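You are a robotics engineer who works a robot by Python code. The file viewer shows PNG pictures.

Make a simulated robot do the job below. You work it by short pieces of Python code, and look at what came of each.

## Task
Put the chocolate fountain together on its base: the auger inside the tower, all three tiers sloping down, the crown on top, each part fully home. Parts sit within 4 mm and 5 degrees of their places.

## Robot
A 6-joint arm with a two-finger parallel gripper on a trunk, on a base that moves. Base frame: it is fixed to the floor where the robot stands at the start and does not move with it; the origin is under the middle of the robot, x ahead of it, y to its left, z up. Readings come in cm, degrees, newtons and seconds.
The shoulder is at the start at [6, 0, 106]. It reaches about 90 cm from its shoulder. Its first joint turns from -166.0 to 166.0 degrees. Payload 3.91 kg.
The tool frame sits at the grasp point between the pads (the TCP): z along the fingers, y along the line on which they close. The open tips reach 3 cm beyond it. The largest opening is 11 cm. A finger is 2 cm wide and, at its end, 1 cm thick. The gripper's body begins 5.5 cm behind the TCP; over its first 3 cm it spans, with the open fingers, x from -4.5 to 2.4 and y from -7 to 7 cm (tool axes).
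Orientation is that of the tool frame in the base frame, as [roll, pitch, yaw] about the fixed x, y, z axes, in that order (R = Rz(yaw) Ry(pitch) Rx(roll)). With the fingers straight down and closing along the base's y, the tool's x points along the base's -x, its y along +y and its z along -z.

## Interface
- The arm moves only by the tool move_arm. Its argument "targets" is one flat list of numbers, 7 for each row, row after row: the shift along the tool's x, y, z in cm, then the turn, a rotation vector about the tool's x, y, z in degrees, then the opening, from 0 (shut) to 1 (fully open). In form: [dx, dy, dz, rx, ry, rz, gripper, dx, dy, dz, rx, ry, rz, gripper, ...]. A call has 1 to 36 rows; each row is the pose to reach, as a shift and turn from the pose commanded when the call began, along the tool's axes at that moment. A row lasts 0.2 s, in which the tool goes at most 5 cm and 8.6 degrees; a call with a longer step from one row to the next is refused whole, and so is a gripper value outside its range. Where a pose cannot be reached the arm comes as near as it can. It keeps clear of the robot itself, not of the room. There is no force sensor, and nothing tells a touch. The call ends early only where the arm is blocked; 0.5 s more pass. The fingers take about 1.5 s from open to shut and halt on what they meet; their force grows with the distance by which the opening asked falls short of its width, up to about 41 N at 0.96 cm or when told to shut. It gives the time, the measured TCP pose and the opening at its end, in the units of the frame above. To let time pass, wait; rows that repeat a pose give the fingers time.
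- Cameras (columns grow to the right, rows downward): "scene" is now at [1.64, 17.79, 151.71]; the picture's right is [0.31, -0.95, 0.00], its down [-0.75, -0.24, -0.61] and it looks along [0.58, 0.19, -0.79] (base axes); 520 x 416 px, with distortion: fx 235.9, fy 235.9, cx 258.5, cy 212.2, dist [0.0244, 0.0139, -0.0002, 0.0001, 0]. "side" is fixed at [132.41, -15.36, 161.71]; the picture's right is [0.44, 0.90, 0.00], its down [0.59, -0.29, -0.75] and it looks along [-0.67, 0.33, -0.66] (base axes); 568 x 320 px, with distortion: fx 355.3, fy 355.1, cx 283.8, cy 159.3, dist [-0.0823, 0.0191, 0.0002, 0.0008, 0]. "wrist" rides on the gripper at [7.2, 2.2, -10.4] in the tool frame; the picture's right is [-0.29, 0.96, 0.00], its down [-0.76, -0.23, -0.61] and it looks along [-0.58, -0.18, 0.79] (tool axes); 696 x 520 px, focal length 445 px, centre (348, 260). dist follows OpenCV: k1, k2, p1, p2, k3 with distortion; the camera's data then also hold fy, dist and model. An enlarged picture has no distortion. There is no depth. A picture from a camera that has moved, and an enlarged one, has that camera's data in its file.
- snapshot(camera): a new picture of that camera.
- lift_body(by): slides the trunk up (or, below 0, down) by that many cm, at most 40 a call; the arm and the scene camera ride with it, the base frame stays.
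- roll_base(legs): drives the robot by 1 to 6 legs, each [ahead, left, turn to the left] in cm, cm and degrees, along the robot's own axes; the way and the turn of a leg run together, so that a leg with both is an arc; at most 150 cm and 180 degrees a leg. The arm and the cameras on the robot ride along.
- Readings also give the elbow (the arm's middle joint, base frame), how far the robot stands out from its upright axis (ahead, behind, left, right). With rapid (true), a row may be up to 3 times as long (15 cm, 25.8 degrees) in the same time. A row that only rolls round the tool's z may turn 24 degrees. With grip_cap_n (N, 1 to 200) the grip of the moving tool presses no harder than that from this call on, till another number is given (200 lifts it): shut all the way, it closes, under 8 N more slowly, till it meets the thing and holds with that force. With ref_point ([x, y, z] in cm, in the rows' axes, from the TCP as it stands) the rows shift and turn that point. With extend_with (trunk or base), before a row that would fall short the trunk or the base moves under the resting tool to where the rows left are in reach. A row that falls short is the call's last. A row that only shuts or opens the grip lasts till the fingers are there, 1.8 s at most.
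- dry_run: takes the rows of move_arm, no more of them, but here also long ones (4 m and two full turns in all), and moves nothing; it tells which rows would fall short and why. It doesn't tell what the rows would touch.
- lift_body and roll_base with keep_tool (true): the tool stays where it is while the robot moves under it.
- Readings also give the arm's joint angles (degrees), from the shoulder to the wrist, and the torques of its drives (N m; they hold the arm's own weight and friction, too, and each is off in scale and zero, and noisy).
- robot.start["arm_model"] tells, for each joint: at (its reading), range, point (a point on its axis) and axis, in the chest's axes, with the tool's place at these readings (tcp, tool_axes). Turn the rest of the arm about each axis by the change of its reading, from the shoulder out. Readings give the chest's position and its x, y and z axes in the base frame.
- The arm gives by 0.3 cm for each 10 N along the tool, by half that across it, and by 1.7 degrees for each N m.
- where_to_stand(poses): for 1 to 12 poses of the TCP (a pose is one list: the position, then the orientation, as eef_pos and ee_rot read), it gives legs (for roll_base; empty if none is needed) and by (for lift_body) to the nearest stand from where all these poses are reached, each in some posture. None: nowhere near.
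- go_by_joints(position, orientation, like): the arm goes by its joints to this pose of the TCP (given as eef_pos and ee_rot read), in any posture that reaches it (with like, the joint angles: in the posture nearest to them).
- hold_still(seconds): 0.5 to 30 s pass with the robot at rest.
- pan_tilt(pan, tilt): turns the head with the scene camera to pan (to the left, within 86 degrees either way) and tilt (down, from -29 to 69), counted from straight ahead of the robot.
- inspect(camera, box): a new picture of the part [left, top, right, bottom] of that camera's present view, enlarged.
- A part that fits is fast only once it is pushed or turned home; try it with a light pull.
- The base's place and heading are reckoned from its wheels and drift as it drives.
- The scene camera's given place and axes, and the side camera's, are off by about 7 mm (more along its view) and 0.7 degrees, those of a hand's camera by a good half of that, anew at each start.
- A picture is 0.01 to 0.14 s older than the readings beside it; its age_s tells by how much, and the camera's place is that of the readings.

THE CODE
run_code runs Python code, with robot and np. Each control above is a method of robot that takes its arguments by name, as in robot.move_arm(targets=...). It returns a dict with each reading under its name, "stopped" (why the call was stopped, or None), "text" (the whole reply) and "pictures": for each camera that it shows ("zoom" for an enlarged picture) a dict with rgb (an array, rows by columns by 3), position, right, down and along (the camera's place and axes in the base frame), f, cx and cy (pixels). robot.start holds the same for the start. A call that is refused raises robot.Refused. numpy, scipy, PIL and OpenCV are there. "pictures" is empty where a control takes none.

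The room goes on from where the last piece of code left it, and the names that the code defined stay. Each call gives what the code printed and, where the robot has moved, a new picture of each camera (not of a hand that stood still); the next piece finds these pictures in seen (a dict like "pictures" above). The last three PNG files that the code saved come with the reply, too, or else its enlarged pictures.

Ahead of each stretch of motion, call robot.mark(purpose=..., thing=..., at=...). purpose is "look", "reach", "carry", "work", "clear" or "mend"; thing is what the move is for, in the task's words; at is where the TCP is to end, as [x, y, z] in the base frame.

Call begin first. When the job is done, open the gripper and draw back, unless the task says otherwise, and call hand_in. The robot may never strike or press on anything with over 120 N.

Request:
begin()

```text
The code runs in /workdir/runs/start0.
time_s: 0.0
eef_pos: [36.36, -12.77, 119.49]
ee_rot: [-180.0, -0.1, -179.9]
finger_gap: 10.99
joint angles: [22.7, 3.6, 0.0, 85.5, 0.0, 91.0, -22.7]
joint torques: [0.09, -10.91, 0.03, -10.16, -0.02, 0.01, 0.0]
elbow: [5.44, 0.27, 142.34]
trunk travel left (down, up): [-50.0, 9.0]
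robot x, y, heading: [-0.24, 0.39, 0.3]
stands out: [41.4, 29.6, 29.6, 29.6]
chest position: [0.05, -0.05, 105.85]
chest axes: [[1.0, 0.0, -0.0002], [0.0, 1.0, -0.0003], [0.0002, 0.0003, 1.0]]
head pan, tilt: [17.9, 52.1]
at 0 s; pictures: scene, wrist, side
```

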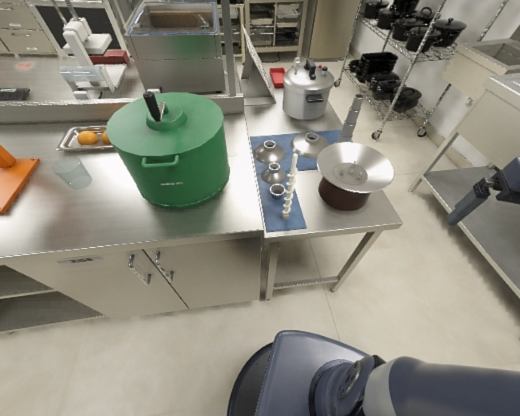

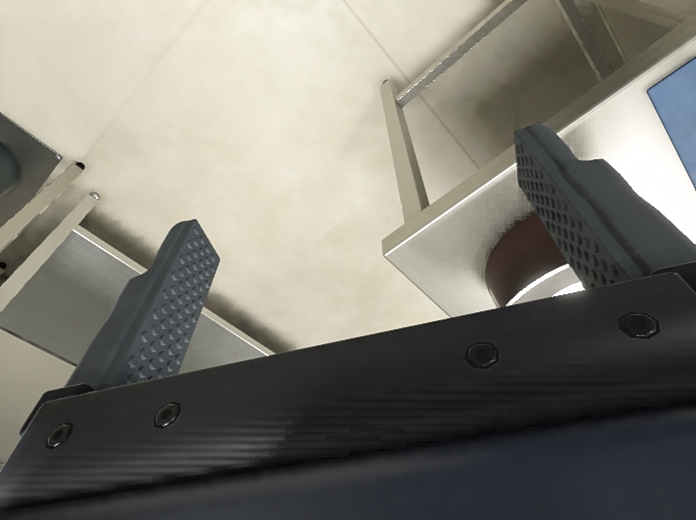

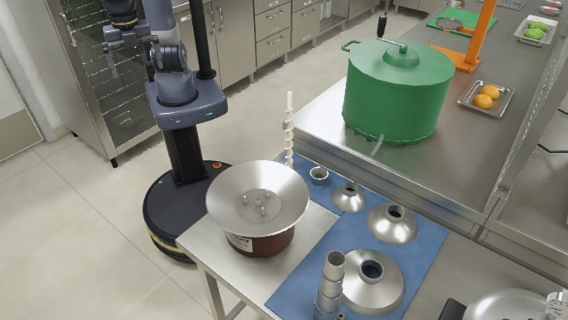

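```python
import json
print({k:(v if k not in('pictures','text') else None) for k,v in robot.start.items()})
for k,v in robot.start['pictures'].items():
    print(k,{a:b for a,b in v.items() if a!='rgb'})
from PIL import Image
r=robot.inspect(camera='scene',box=[240,85,410,235])
print({a:b for a,b in r['pictures']['zoom'].items() if a!='rgb'}, r['pictures']['zoom']['rgb'].shape)
Image.fromarray(r['pictures']['zoom']['rgb']).save('a.png')
r2=robot.inspect(camera='side',box=[190,80,450,320])
print({a:b for a,b in r2['pictures']['zoom'].items() if a!='rgb'}, r2['pictures']['zoom']['rgb'].shape)
Image.fromarray(r2['pictures']['zoom']['rgb']).save('b.png')
```

```text
{'stopped': None, 'text': None, 'time_s': 0.0, 'eef_pos': [36.36, -12.77, 119.49], 'ee_rot': [-180.0, -0.1, -179.9], 'finger_gap': 10.99, 'joint angles': [22.7, 3.6, 0.0, 85.5, 0.0, 91.0, -22.7], 'joint torques': [0.09, -10.91, 0.03, -10.16, -0.02, 0.01, 0.0], 'elbow': [5.44, 0.27, 142.34], 'trunk travel left (down, up)': [-50.0, 9.0], 'robot x, y, heading': [-0.24, 0.39, 0.3], 'stands out': [41.4, 29.6, 29.6, 29.6], 'chest position': [0.05, -0.05, 105.85], 'chest axes': [[1.0, 0.0, -0.0002], [0.0, 1.0, -0.0003], [0.0002, 0.0003, 1.0]], 'head pan, tilt': [17.9, 52.1], 'pictures': None, 'arm_model': {'at': [22.74, 3.56, 0.0, 85.48, 0.0, 90.97, -22.74], 'range': [[-164.0, 164.0], [-84.0, 118.0], [0.0, 0.0], [2.0, 152.0], [-164.0, 164.0], [-115.0, 115.0], [-172.0, 172.0]], 'point': [[5.98, -0.02, -16.55], [5.98, -0.03, 0.02], [6.6, -0.29, 10.92], [5.3, 0.25, 36.53], [15.26, -3.93, 33.71], [36.33, -12.76, 34.1], [36.33, -12.76, 27.1]], 'axis': [[0.0002, 0.0003, -1.0], [0.3866, 0.9222, 0.0003], [0.0, 0.0, 0.0], [0.3866, 0.9222, 0.0003], [0.9221, -0.3866, 0.0169], [0.3866, 0.9222, 0.0003], [0.0001, 0.0003, -1.0]], 'slides':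 [False, False, False, False, False, False, False], 'tcp': [36.33, -12.76, 13.6], 'tool_axes': [[-1.0, 0.0, -0.0001], [0.0, 1.0, 0.0003], [0.0001, 0.0003, -1.0]]}}
scene {'position': array([  1.64,  17.79, 151.71]), 'right': array([ 3.081e-01, -9.514e-01,  2.000e-04]), 'down': array([-0.7504, -0.2431, -0.6147]), 'along': array([ 0.5849,  0.1892, -0.7888]), 'f': 235.9, 'cx': 258.5, 'cy': 212.2, 'fy': 235.9, 'dist': array([ 0.0244,  0.0139, -0.0002,  0.0001,  0.    ]), 'model': 'radial', 'age_s': 0.033}
wrist {'position': array([ 29.05, -10.41, 129.97]), 'right': array([2.912e-01, 9.567e-01, 1.000e-04]), 'down': array([ 0.7591, -0.2311,  0.6084]), 'along': array([ 0.5821, -0.1771, -0.7935]), 'f': 445.4, 'cx': 348.0, 'cy': 260.0, 'age_s': 0.029}
side {'position': array([132.41, -15.36, 161.71]), 'right': array([0.44 , 0.898, 0.   ]), 'down': array([ 0.5945, -0.2913, -0.7495]), 'along': array([-0.673 ,  0.3298, -0.662 ]), 'f': 355.3, 'cx': 283.8, 'cy': 159.3, 'fy': 355.1, 'dist': array([-0.0823,  0.0191,  0.0002,  0.0008,  0.    ]), 'model': 'radial', 'age_s': 0.049}
{'position': array([  1.64,  17.79, 151.71]), 'right': array([ 3.081e-01, -9.514e-01,  2.000e-04]), 'down': array([-0.7504, -0.2431, -0.6147]), 'along': array([ 0.5849,  0.1892, -0.7888]), 'f': 661.0, 'cx': 76.1, 'cy': 353.4, 'age_s': 0.033} (417, 520, 3)
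{'position': array([132.41, -15.36, 161.71]), 'right': array([0.44 , 0.898, 0.   ]), 'down': array([ 0.5945, -0.2913, -0.7495]), 'along': array([-0.673 ,  0.3298, -0.662 ]), 'f': 458.7, 'cx': 235.1, 'cy': 104.6, 'age_s': 0.049} (319, 568, 3)
at 0 s; pictures: a.png, b.png
```

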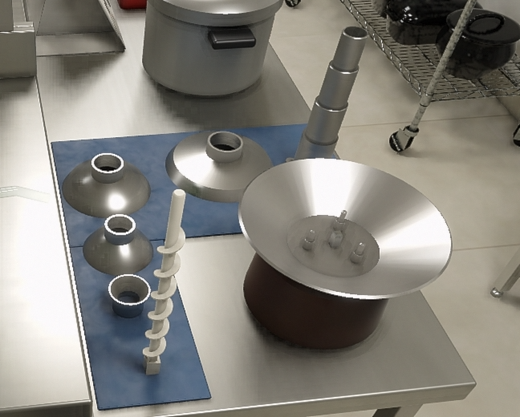

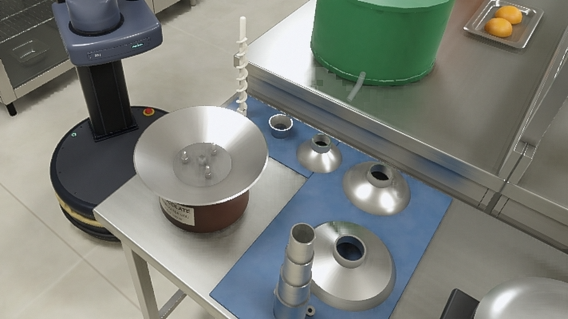

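```python
Z={}
def zoom(cam,box,name,scale=2):
    r=robot.inspect(camera=cam,box=box)
    p=r['pictures']['zoom']; Z[name]=p
    im=Image.fromarray(p['rgb'])
    if scale!=1: im=im.resize((im.width*scale,im.height*scale),Image.BICUBIC)
    im.save(name+'.png')
    print(name,p['rgb'].shape,p['f'],p['cx'],p['cy'])
    return p
zoom('scene',[315,135,400,210],'s_base')
zoom('side',[205,160,312,260],'d_base')
zoom('side',[295,240,375,320],'d_tower')
```

```text
s_base (417, 520, 3) 1317.0 -288.0 429.2
d_base (319, 568, 3) 1121.2 364.9 -2.3
d_tower (319, 568, 3) 1363.8 83.7 -311.2
at 0 s; pictures: s_base.png, d_base.png, d_tower.png
```

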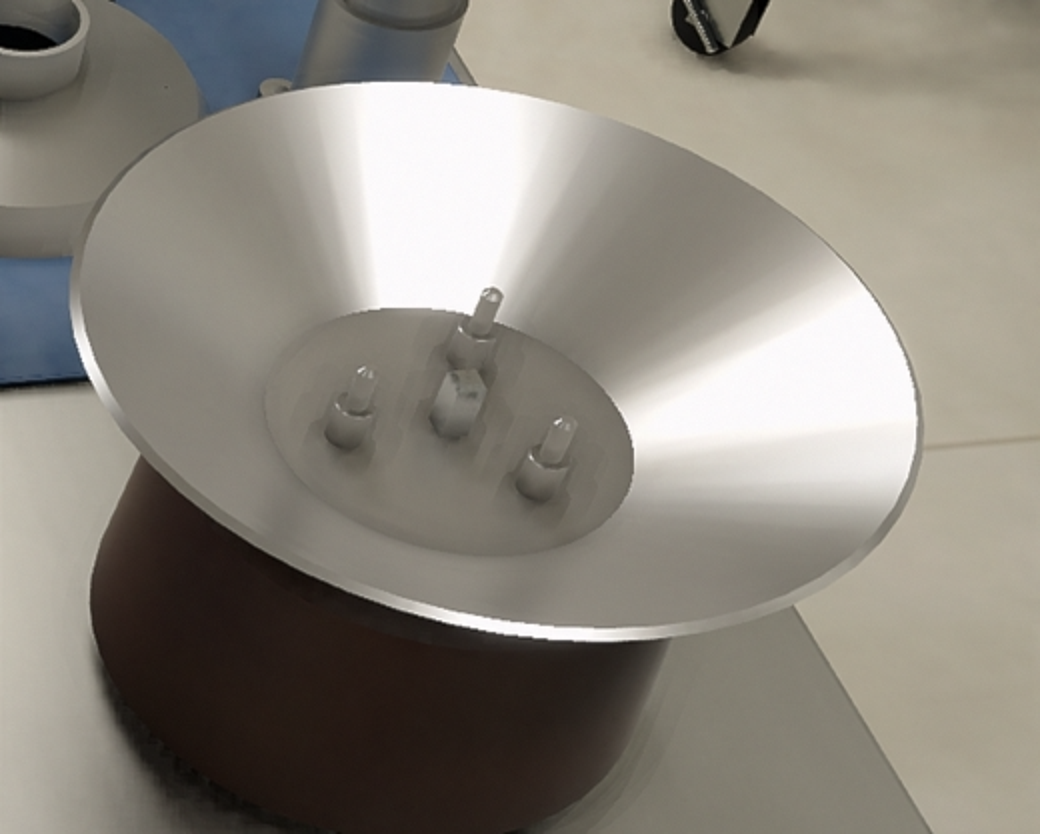

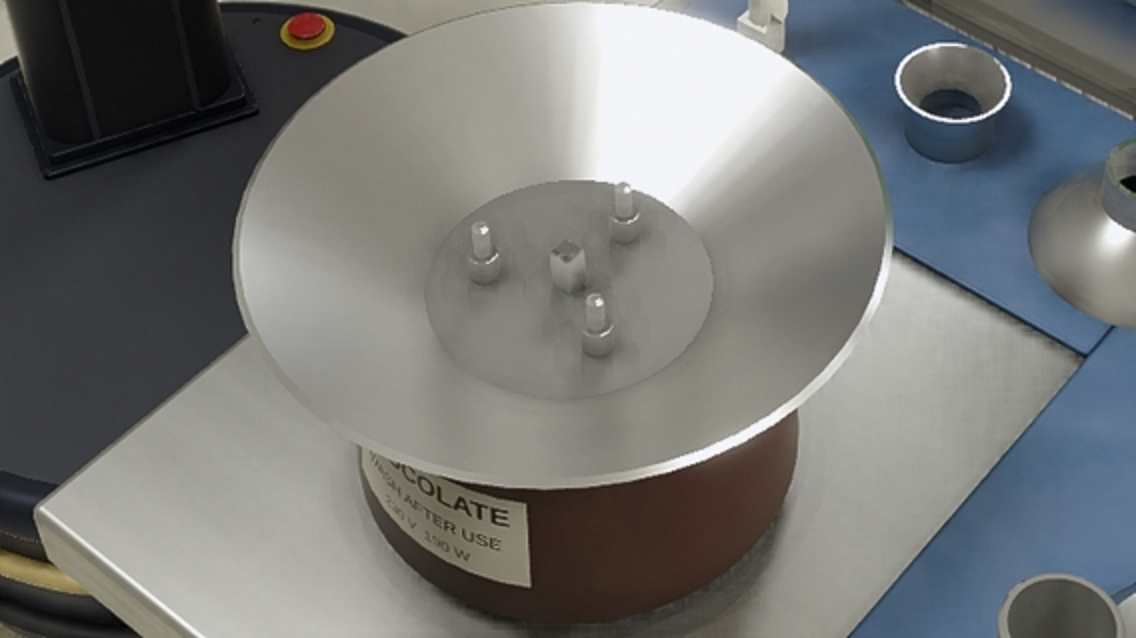

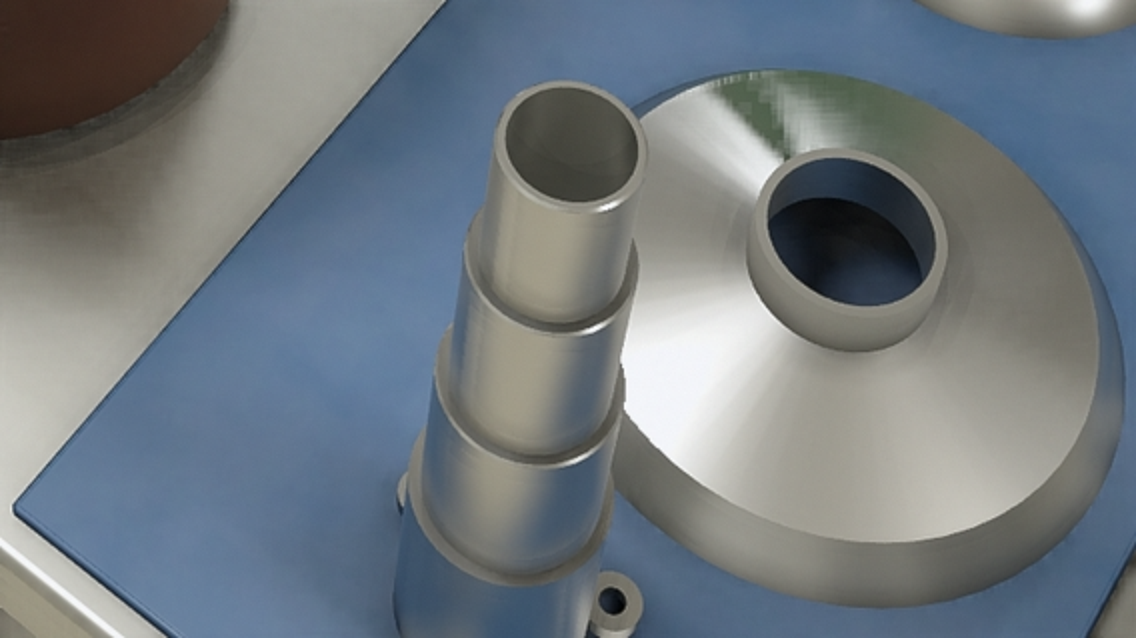

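```python
zoom('scene',[262,148,312,222],'s_auger')
zoom('side',[255,85,335,190],'d_auger')
zoom('scene',[310,88,385,152],'s_tower')
```

```text
s_auger (417, 520, 3) 1332.6 99.2 361.9
d_auger (319, 568, 3) 1074.3 249.9 225.9
s_tower (417, 520, 3) 1549.7 -319.0 808.3
at 0 s; pictures: s_auger.png, d_auger.png, s_tower.png
```

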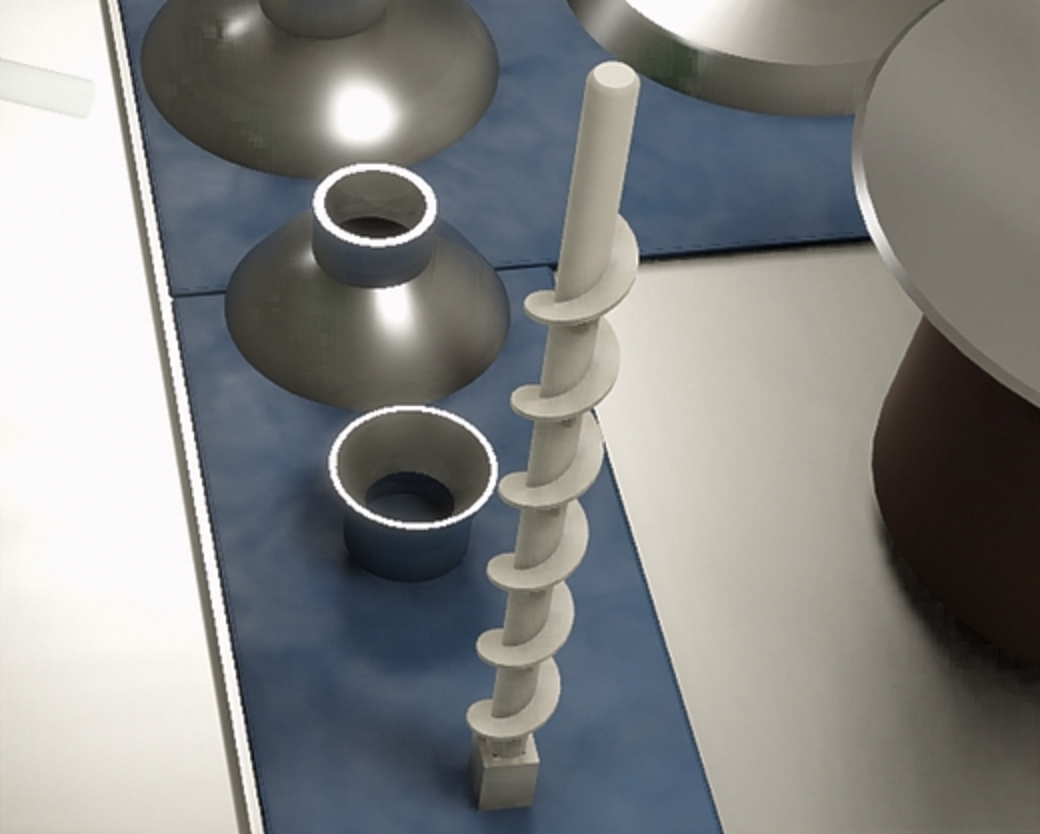

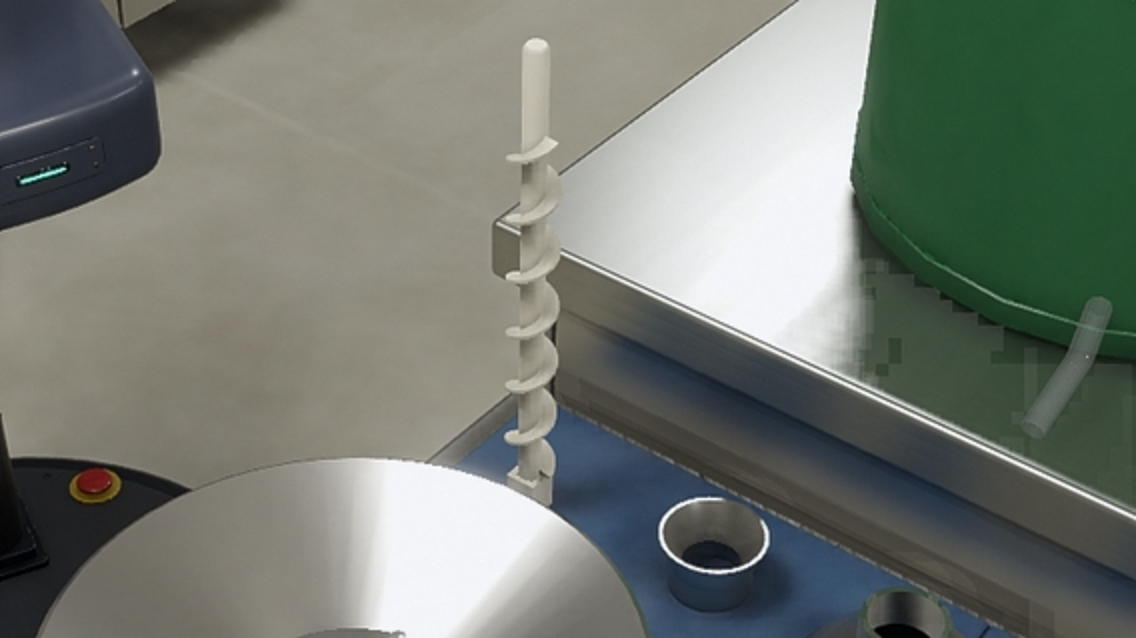

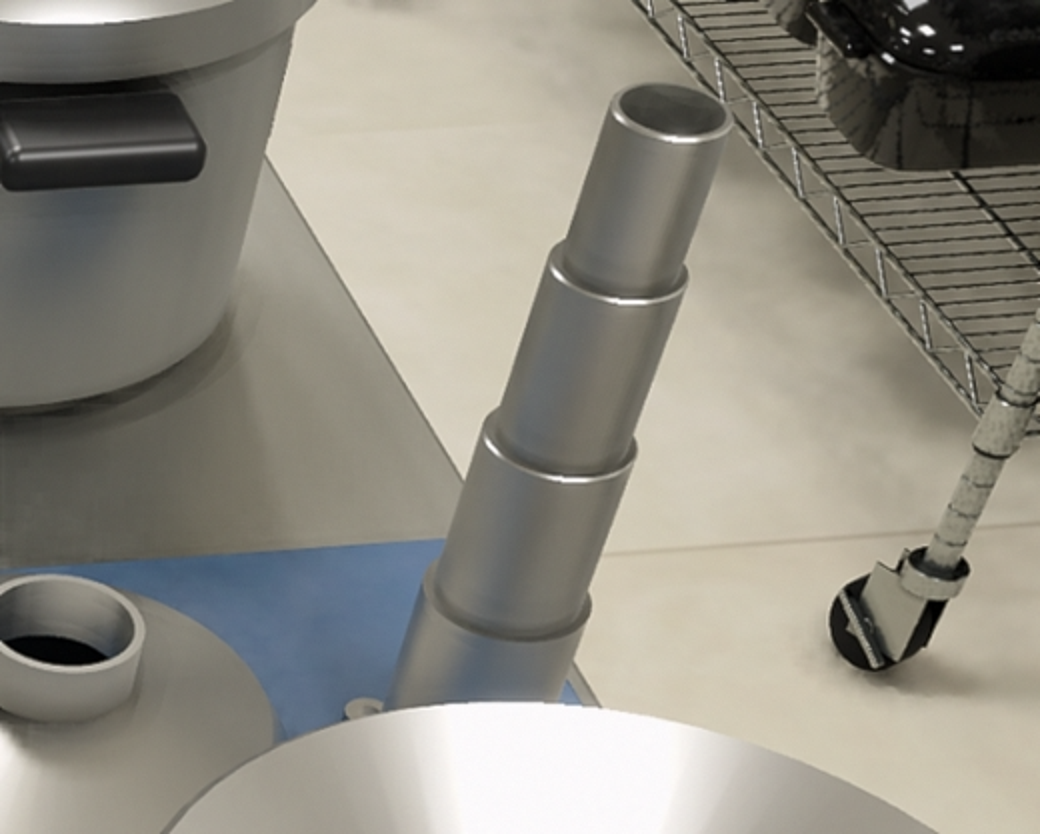

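```python
zoom('scene',[248,125,330,205],'s_tiers')
zoom('side',[305,160,425,250],'d_tiers')
zoom('side',[265,130,340,190],'d_crown')
```

```text
s_tiers (417, 520, 3) 1235.4 100.7 454.7
d_tiers (319, 568, 3) 1237.6 -3.1 -2.5
d_crown (319, 568, 3) 1883.1 184.7 155.8
at 0 s; pictures: s_tiers.png, d_tiers.png, d_crown.png
```

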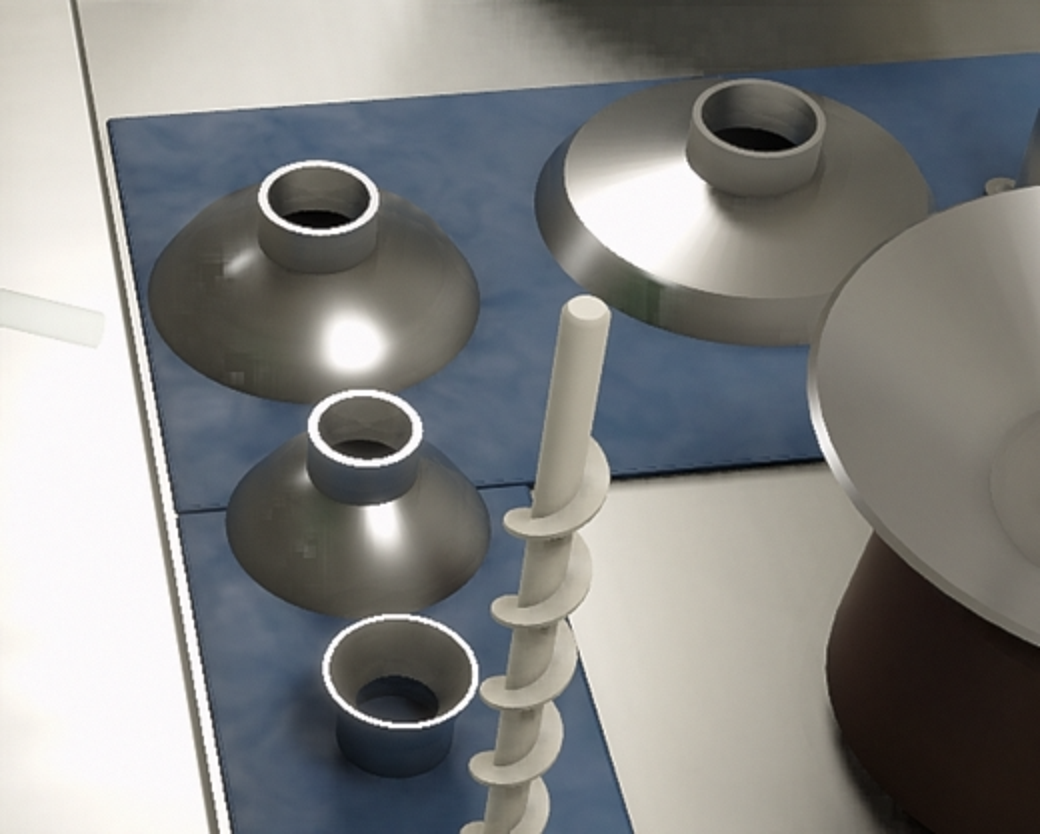

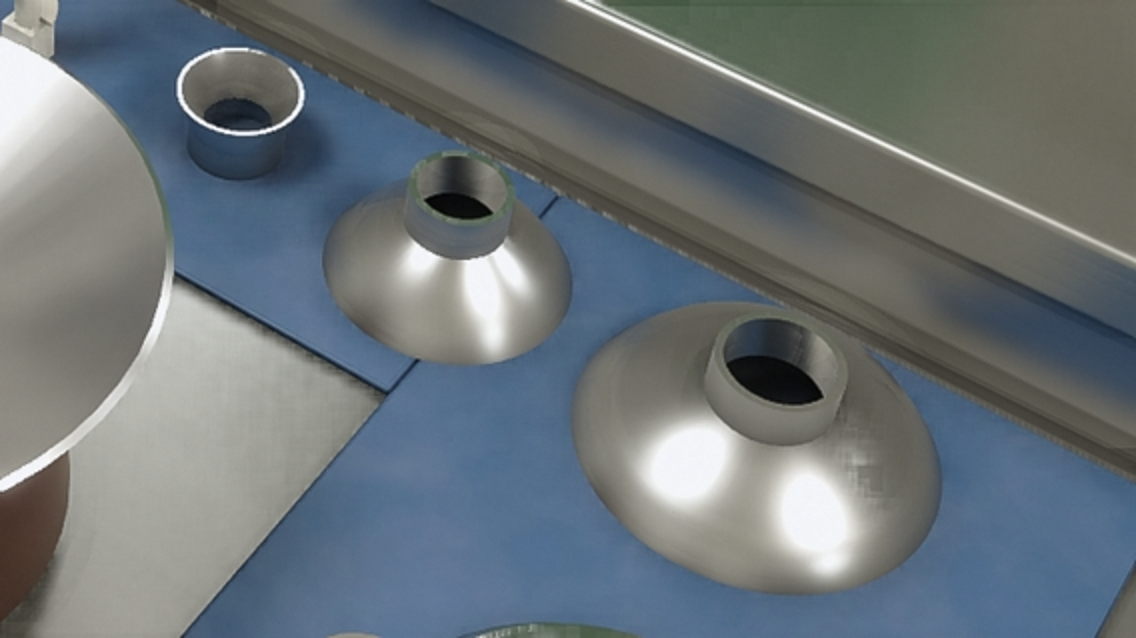

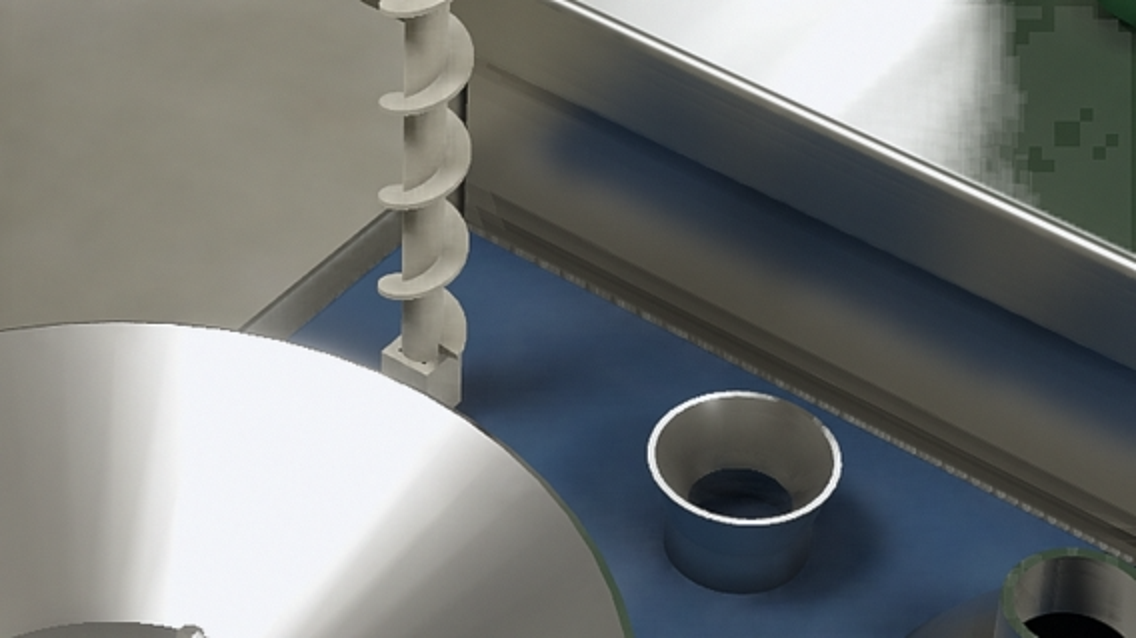

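```python
import cv2
from scipy.spatial.transform import Rotation as Rot
from scipy.optimize import least_squares
np.set_printoptions(precision=2,suppress=True)
def ray(p,u,v,s=2):
    u=(u+0.5)/s-0.5; v=(v+0.5)/s-0.5
    d=p['along']+p['right']*(u-p['cx'])/p['f']+p['down']*(v-p['cy'])/p.get('fy',p['f'])
    return np.array(p['position'],float),d/np.linalg.norm(d)
def tri(*rs):
    A=np.zeros((3,3));b=np.zeros(3)
    for o,d in rs:
        M=np.eye(3)-np.outer(d,d);A+=M;b+=M@o
    x=np.linalg.solve(A,b)
    return x,[round(float(np.linalg.norm((np.eye(3)-np.outer(d,d))@(x-o))),2) for o,d in rs]
def onz(r,z):
    o,d=r; return o+d*(z-o[2])/d[2]
pts={
'auger_top':(('s_auger',613,74),('d_auger',536,45)),
'crown_top':(('s_auger',413,466),('d_crown',744,458)),
't3_top':(('s_tiers',365,428),('d_tiers',461,187)),
't2_top':(('s_tiers',318,197),('d_tiers',779,362)),
't1_top':(('s_tiers',758,117),('d_tower',851,232)),
'tower_top':(('s_tower',671,112),('d_tower',571,146)),
'shaft':(('s_base',464,381),('d_base',567,249)),
'pinA':(('s_base',366,370),('d_base',624,186)),
'pinB':(('s_base',565,421),('d_base',480,226)),
'pinC':(('s_base',492,292),('d_base',596,297)),
'matcorner':(('s_tiers',179,512),('d_tiers',558,197)),
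}
for k,(a,b) in pts.items():
    print(k,tri(ray(Z[a[0]],a[1],a[2]),ray(Z[b[0]],b[1],b[2])))
```

```text
auger_top (array([ 54.97,  24.4 , 109.97]), [0.03, 0.03])
crown_top (array([64.59, 30.31, 84.41]), [0.06, 0.06])
t3_top (array([75.28, 34.76, 86.12]), [0.07, 0.07])
t2_top (array([88.89, 40.62, 86.23]), [0.15, 0.15])
t1_top (array([100.7 ,  23.66,  86.24]), [0.01, 0.01])
tower_top (array([103.94,   9.02, 105.32]), [0.19, 0.19])
shaft (array([74.11,  5.68, 93.5 ]), [0.11, 0.11])
pinA (array([72.64,  8.9 , 94.33]), [0.11, 0.11])
pinB (array([72.12,  2.7 , 94.35]), [0.15, 0.15])
pinC (array([77.73,  5.37, 94.43]), [0.17, 0.17])
matcorner (array([73.73, 41.97, 80.84]), [0.18, 0.18])
at 0 s; pictures: none, as the robot has not moved
```

```python
zoom('side',[70,0,200,75],'d_hand')
zoom('scene',[200,40,460,310],'s_table')
zoom('side',[150,100,568,320],'d_table')
```

```text
d_hand (319, 568, 3) 1388.4 886.8 652.0
s_table (417, 520, 3) 369.8 151.5 264.8
d_table (319, 568, 3) 458.9 177.9 95.5
at 0 s; pictures: d_hand.png, s_table.png, d_table.png
```

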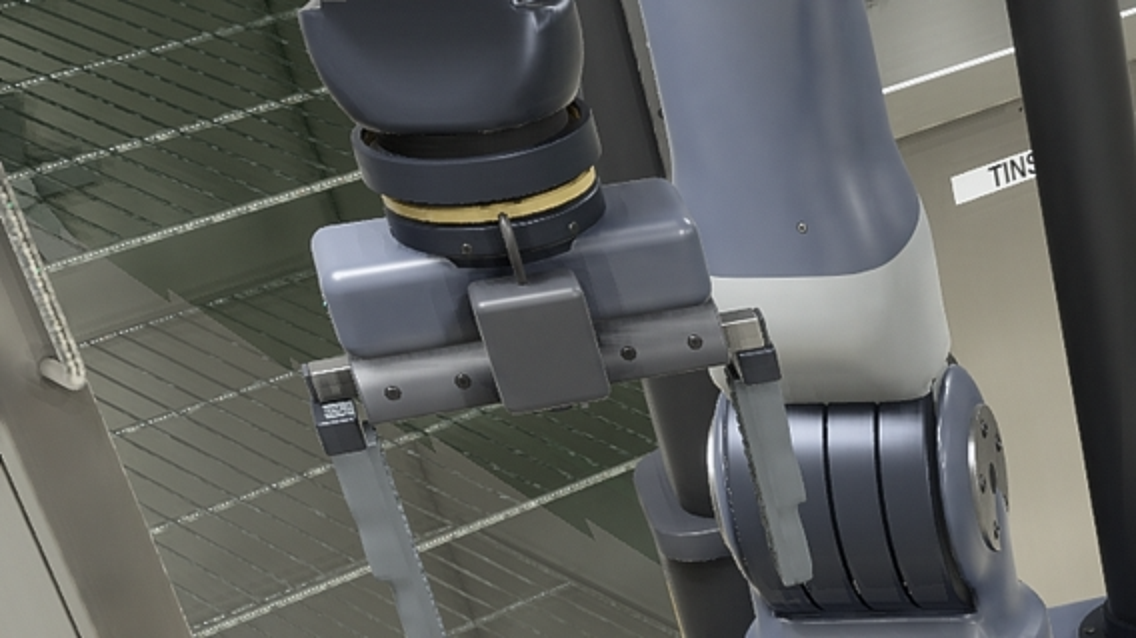

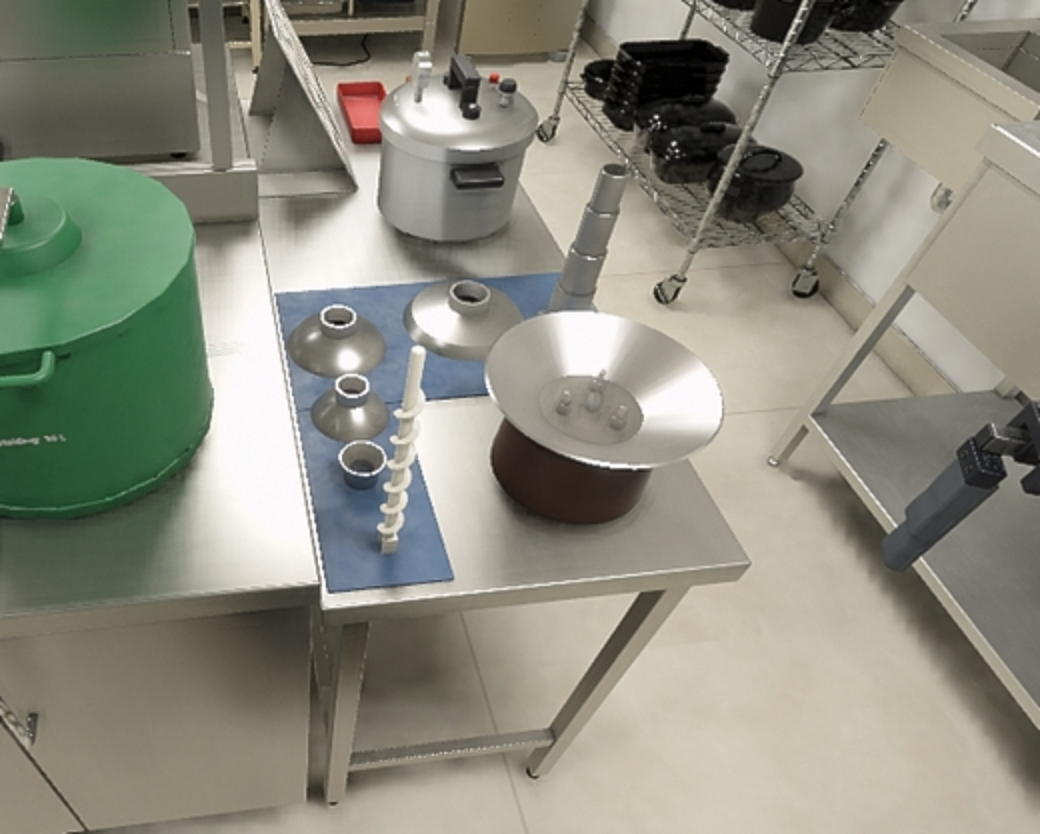

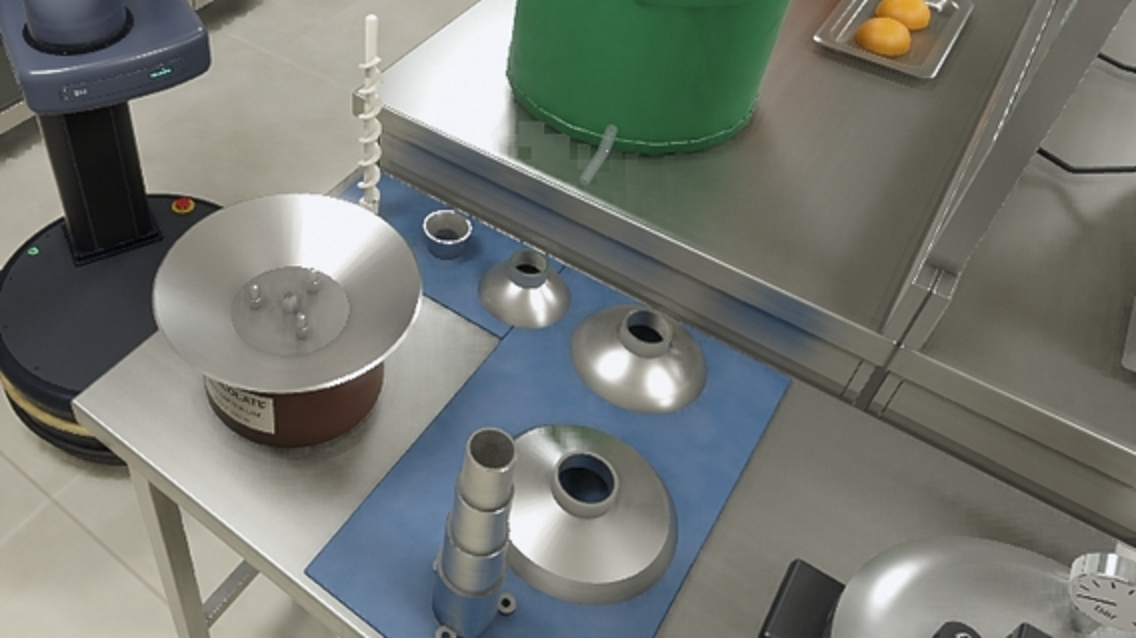

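```python
print('table FR corner',tri(ray(Z['s_table'],749,563),ray(Z['d_table'],73,403)))
print('counter corner',tri(ray(Z['s_table'],318,581),ray(Z['d_auger'],494,221)))
print('mat far left',tri(ray(Z['s_table'],276,293),ray(Z['d_table'],790,379)))
for n,uv in dict(FL=(322,609),FR=(749,563),Rback=(520,187),matFL=(328,591),matFR=(453,579)).items():
    print(n,onz(ray(Z['s_table'],*uv),80.6))
print('spout',tri(ray(Z['s_tiers'],100,330),ray(Z['d_auger'],1034,428)))
def proj(p,X,s=2):
    X=np.atleast_2d(X)-p['position']
    z=X@p['along']
    u=p['cx']+p['f']*(X@p['right'])/z; v=p['cy']+p.get('fy',p['f'])*(X@p['down'])/z
    return np.c_[(u+0.5)*s-0.5,(v+0.5)*s-0.5]
def circ_at(p,uvs,z,s=2):
    P=np.array([onz(ray(p,u,v,s),z) for u,v in uvs])
    A=np.c_[2*P[:,:2],np.ones(len(P))];b=(P[:,:2]**2).sum(1)
    x=np.linalg.lstsq(A,b,rcond=None)[0]
    r=np.sqrt(x[2]+x[0]**2+x[1]**2)
    return x[:2],round(r,2),np.linalg.norm(P[:,:2]-x[:2],axis=1)-r
for z in (96,97,98):
    print(z,circ_at(Z['s_base'],[(72,290),(380,82),(922,430),(600,632),(300,565),(700,166)],z),circ_at(Z['d_base'],[(233,260),(565,2),(892,235),(570,482),(800,62),(330,408)],z))
for z in (91,91.5,92):
    print(z,circ_at(Z['s_base'],[(264,400),(400,308),(634,460),(500,555),(560,346)],z),circ_at(Z['d_base'],[(425,290),(570,180),(714,280),(565,398)],z))
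print('t1 rim',circ_at(Z['d_tower'],[(1125,380),(890,607),(700,560),(1080,520)],80.8))
print('t2 rim',circ_at(Z['d_tiers'],[(571,420),(810,594),(941,480),(650,540)],80.8))
print('t3 rim',circ_at(Z['d_tiers'],[(323,260),(465,364),(572,285),(380,338)],80.8))
print('t1 collar',circ_at(Z['d_tower'],[(755,222),(838,148),(948,245),(865,318)],86.2),circ_at(Z['d_tower'],[(767,222),(838,158),(935,245),(865,306)],86.2))
print('t2 collar',circ_at(Z['s_tiers'],[(258,198),(317,159),(379,198),(319,235)],86.2),circ_at(Z['s_tiers'],[(267,198),(317,166),(370,198),(319,228)],86.2))
print('t3 collar',circ_at(Z['s_tiers'],[(308,428),(364,390),(423,429),(366,466)],86.2),circ_at(Z['s_tiers'],[(316,428),(364,397),(415,429),(366,459)],86.2))
print('crown',circ_at(Z['d_crown'],[(647,456),(742,391),(842,462),(747,526)],84.4),circ_at(Z['d_crown'],[(664,540),(737,593),(808,545),(690,578)],80.8))
print('tower top',circ_at(Z['d_tower'],[(494,143),(566,80),(649,150),(576,213)],105.3),circ_at(Z['d_tower'],[(505,143),(566,89),(638,150),(576,202)],105.3))
```

```text
table FR corner (array([ 66.52, -16.86,  79.89]), [0.08, 0.08])
counter corner (array([41.5 , 28.99, 90.16]), [0.2, 0.2])
mat far left (array([98.43, 53.59, 81.17]), [0.24, 0.24])
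FL [44.3 29.4 80.6]
FR [ 65.87 -16.6   80.6 ]
Rback [146.12  21.1   80.6 ]
matFL [46.82 29.45 80.6 ]
matFR [52.87 16.15 80.6 ]
spout (array([71.27, 44.31, 91.69]), [0.06, 0.06])
96 (array([73.45,  5.67]), np.float64(12.95), array([-0.02,  0.19,  0.19, -0.05, -0.02, -0.3 ])) (array([74.56,  5.76]), np.float64(12.91), array([ 0.24, -0.14,  0.02,  0.06,  0.07, -0.26]))
97 (array([72.16,  5.89]), np.float64(12.72), array([-0.02,  0.19,  0.19, -0.05, -0.02, -0.29])) (array([75.44,  5.44]), np.float64(12.71), array([ 0.24, -0.14,  0.02,  0.06,  0.07, -0.26]))
98 (array([70.87,  6.11]), np.float64(12.48), array([-0.02,  0.18,  0.19, -0.05, -0.02, -0.29])) (array([76.32,  5.11]), np.float64(12.52), array([ 0.24, -0.14,  0.02,  0.06,  0.07, -0.25]))
91 (array([74.79,  5.35]), np.float64(6.06), array([ 0.03, -0.11, -0.09,  0.02,  0.14])) (array([73.83,  5.92]), np.float64(5.98), array([ 0.01, -0.01,  0.01, -0.01]))
91.5 (array([74.19,  5.45]), np.float64(6.01), array([ 0.03, -0.11, -0.09,  0.02,  0.14])) (array([74.24,  5.77]), np.float64(5.94), array([ 0.01, -0.01,  0.01, -0.01]))
92 (array([73.59,  5.56]), np.float64(5.96), array([ 0.03, -0.11, -0.09,  0.02,  0.14])) (array([74.65,  5.62]), np.float64(5.9), array([ 0.01, -0.01,  0.01, -0.01]))
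t1 rim (array([100.37,  23.8 ]), np.float64(9.52), array([-0.01, -0.03,  0.01,  0.03]))
t2 rim (array([88.65, 40.84]), np.float64(7.38), array([ 0.07,  0.11, -0.04, -0.14]))
t3 rim (array([75.11, 34.88]), np.float64(5.41), array([ 0.04,  0.08, -0.02, -0.09]))
t1 collar (array([100.65,  23.7 ]), np.float64(2.93), array([ 0., -0.,  0., -0.])) (array([100.63,  23.7 ]), np.float64(2.55), array([ 0., -0.,  0., -0.]))
t2 collar (array([89.1 , 40.78]), np.float64(2.66), array([-0.04,  0.03, -0.04,  0.04])) (array([89.09, 40.78]), np.float64(2.22), array([ 0.02, -0.02,  0.02, -0.02]))
t3 collar (array([75.28, 34.8 ]), np.float64(2.27), array([ 0.01, -0.01,  0.01, -0.01])) (array([75.27, 34.8 ]), np.float64(1.9), array([ 0.06, -0.06,  0.06, -0.06]))
crown (array([64.56, 30.28]), np.float64(2.9), array([-0.01,  0.01, -0.01,  0.01])) (array([64.49, 30.31]), np.float64(2.18), array([ 0.01,  0.01, -0.  , -0.02]))
tower top (array([103.92,   9.25]), np.float64(1.82), array([ 0.01, -0.01,  0.01, -0.01])) (array([103.91,   9.25]), np.float64(1.55), array([ 0.02, -0.02,  0.02, -0.02]))
at 0 s; pictures: none, as the robot has not moved
```

```python
zoom('side',[305,275,360,320],'d_foot')
zoom('side',[235,185,285,225],'d_pins')
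zoom('scene',[332,158,372,190],'s_pins')
```

```text
d_foot (319, 568, 3) 2400.4 -50.7 -789.1
d_pins (319, 568, 3) 2812.5 473.2 -203.4
s_pins (417, 520, 3) 3083.9 -956.1 705.4
at 0 s; pictures: d_foot.png, d_pins.png, s_pins.png
```

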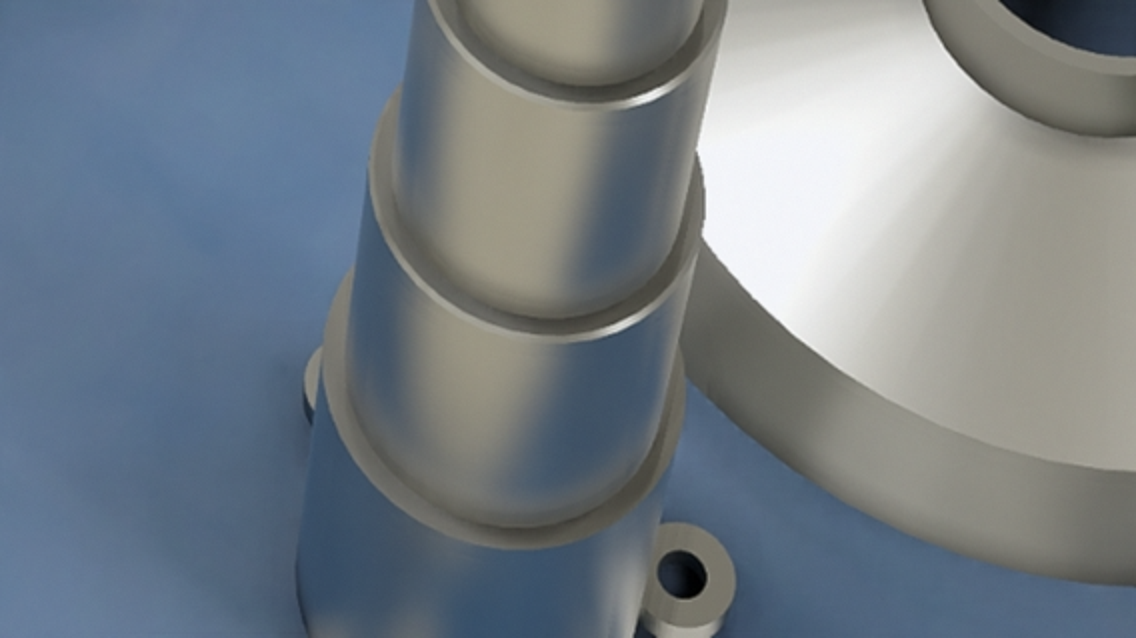

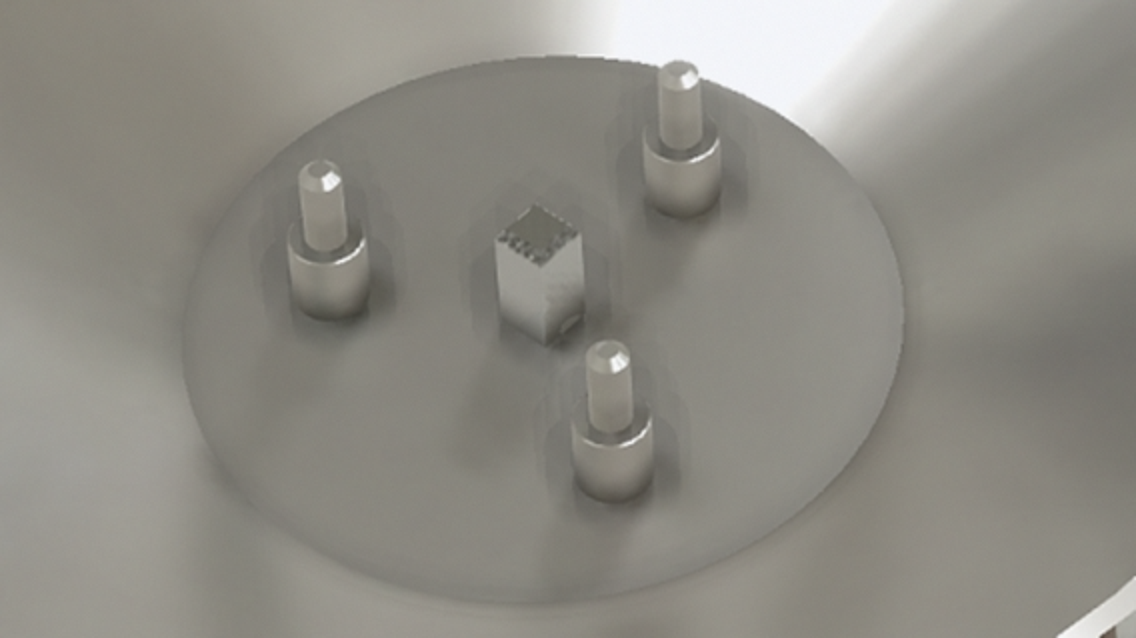

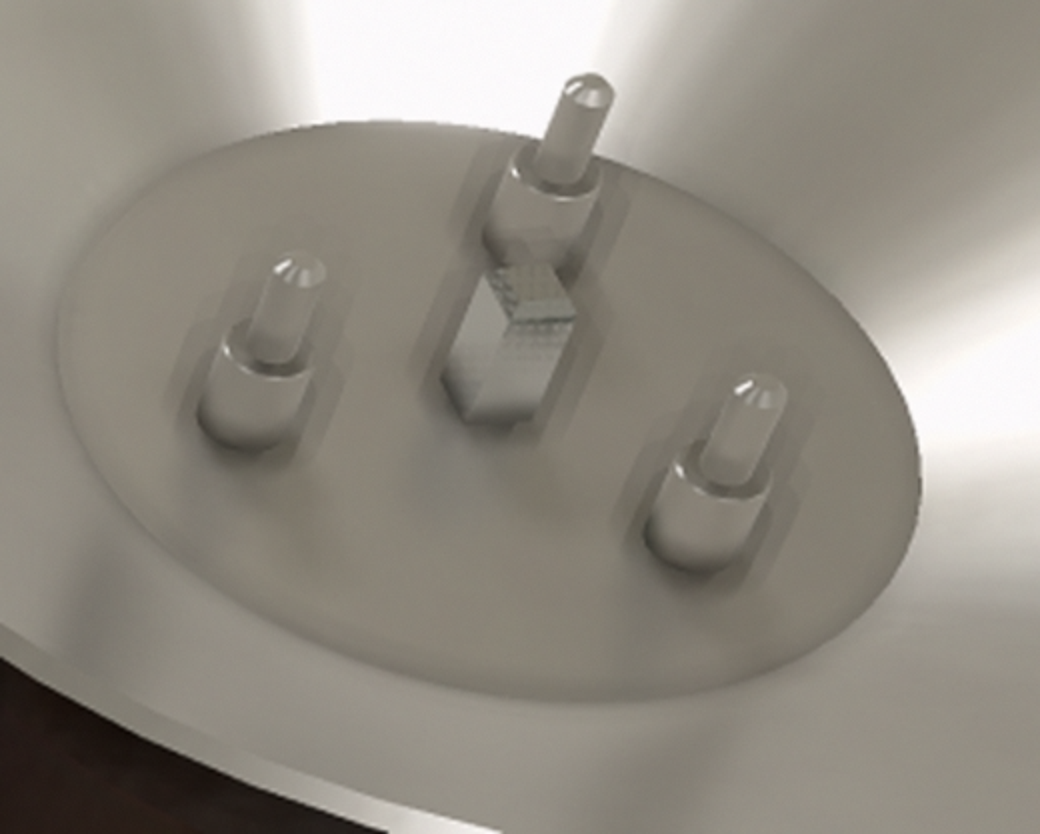

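```python
P={}
for k,a,b in [('A',(299,264),(679,69)),('B',(759,386),(320,169)),('C',(589,85),(608,350)),('Ash',(266,348),(681,139)),('Bsh',(722,470),(327,241)),('Csh',(556,170),(612,422)),('sh',(527,293),(538,233))]:
    P[k],e=tri(ray(Z['s_pins'],*a),ray(Z['d_pins'],*b));print(k,P[k],e)
c=(P['A']+P['B']+P['C'])/3;print(c)
for k in 'ABC': print(k,np.degrees(np.arctan2(*(P[k]-c)[1::-1])),np.linalg.norm((P[k]-c)[:2]))
Q=np.array([onz(ray(Z['d_pins'],*uv),93.4) for uv in [(495,238),(535,205),(582,233),(541,267)]])
print(Q); D=np.roll(Q,-1,0)-Q; print(np.degrees(np.arctan2(D[:,1],D[:,0]))%90,np.linalg.norm(D,axis=1))
Q=np.array([onz(ray(Z['s_pins'],*uv),93.4) for uv in [(484,273),(550,266),(576,317),(509,323)]])
print(Q); D=np.roll(Q,-1,0)-Q; print(np.degrees(np.arctan2(D[:,1],D[:,0]))%90,np.linalg.norm(D,axis=1))
print('pin dia',43/2/2812.5*((P['B']-Z['d_pins']['position'])@Z['d_pins']['along']))
e=onz(ray(Z['d_foot'],682,574),81.9);print('eye',e,circ_at(Z['d_foot'],[(657,573),(681,549),(707,576),(683,599)],81.9),circ_at(Z['d_foot'],[(678,522),(736,580),(686,627)],81.9))
print(np.degrees(np.arctan2(e[1]-9.25,e[0]-103.9)),np.hypot(e[1]-9.25,e[0]-103.9))
e2=onz(ray(Z['d_table'],446,634),81.9);print(e2,np.degrees(np.arctan2(e2[1]-9.25,e2[0]-103.9)))
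# auger foot
Q=np.array([onz(ray(Z['s_auger'],*uv),80.8) for uv in [(479,809),(533,806)]]);print(Q,np.degrees(np.arctan2(*(Q[1]-Q[0])[1::-1]))%90,np.linalg.norm(Q[1]-Q[0]))
Q=np.array([onz(ray(Z['s_auger'],*uv),83.3) for uv in [(484,768),(539,764)]]);print(Q,np.degrees(np.arctan2(*(Q[1]-Q[0])[1::-1]))%90,np.linalg.norm(Q[1]-Q[0]))
# tower steps
def step(p,uvs,c=(103.9,9.25)):
    def f(x):
        Pn=np.array([onz(ray(p,u,v),x[0]) for u,v in uvs])
        return np.linalg.norm(Pn[:,:2]-c,axis=1)-x[1]
    r=least_squares(f,[95,2]);return r.x,r.fun
print(step(Z['d_foot'],[(323,370),(370,477),(520,549),(650,491),(686,390)]))
print(step(Z['d_foot'],[(369,170),(420,280),(565,342),(680,290),(705,200)]))
print(step(Z['d_tower'],[(464,260),(500,315),(565,338),(620,315),(638,270)]))
```

```text
A [72.65  8.86 94.39] [0.13, 0.13]
B [72.1   2.71 94.37] [0.16, 0.16]
C [77.72  5.35 94.42] [0.16, 0.16]
Ash [72.71  8.84 92.79] [0.1, 0.1]
Bsh [72.19  2.67 92.75] [0.16, 0.16]
Csh [77.81  5.31 92.8 ] [0.16, 0.16]
sh [74.17  5.64 93.47] [0.14, 0.14]
[74.16  5.64 94.39]
A 115.0647395964825 3.5528468323933287
B -125.14165173411033 3.580970949664167
C -4.648847149796738 3.5781131669516935
[[73.93  5.13 93.4 ]
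 [73.55  5.99 93.4 ]
 [74.45  6.44 93.4 ]
 [74.83  5.55 93.4 ]]
[23.65 26.39 23.45 25.16] [0.94 1.01 0.97 1.  ]
[[74.44  6.09 93.4 ]
 [74.87  5.22 93.4 ]
 [73.9   4.8  93.4 ]
 [73.49  5.68 93.4 ]]
[26.56 23.57 25.23 23.59] [0.97 1.06 0.97 1.03]
pin dia 0.6966227175135375
eye [105.63  12.29  81.9 ] (array([105.63,  12.29]), np.float64(0.42), array([-0.,  0., -0.,  0.])) (array([105.64,  12.3 ]), np.float64(0.88), array([0., 0., 0.]))
60.263461755999735 3.496920374868872
[105.63   6.25  81.9 ] -59.995704528214745
[[53.7  24.94 80.8 ]
 [54.37 23.28 80.8 ]] 21.866642124437433 1.7911831003328198
[[53.5  24.94 83.3 ]
 [54.2  23.29 83.3 ]] 23.123440280827054 1.7872653150772717
(array([88.55,  2.85]), array([ 0.02, -0.01,  0.01, -0.01, -0.01]))
(array([94.44,  2.51]), array([ 0.  , -0.06,  0.01,  0.07, -0.03]))
(array([100.32,   2.16]), array([ 0.02, -0.04,  0.02,  0.02, -0.02]))
at 0 s; pictures: none, as the robot has not moved
```

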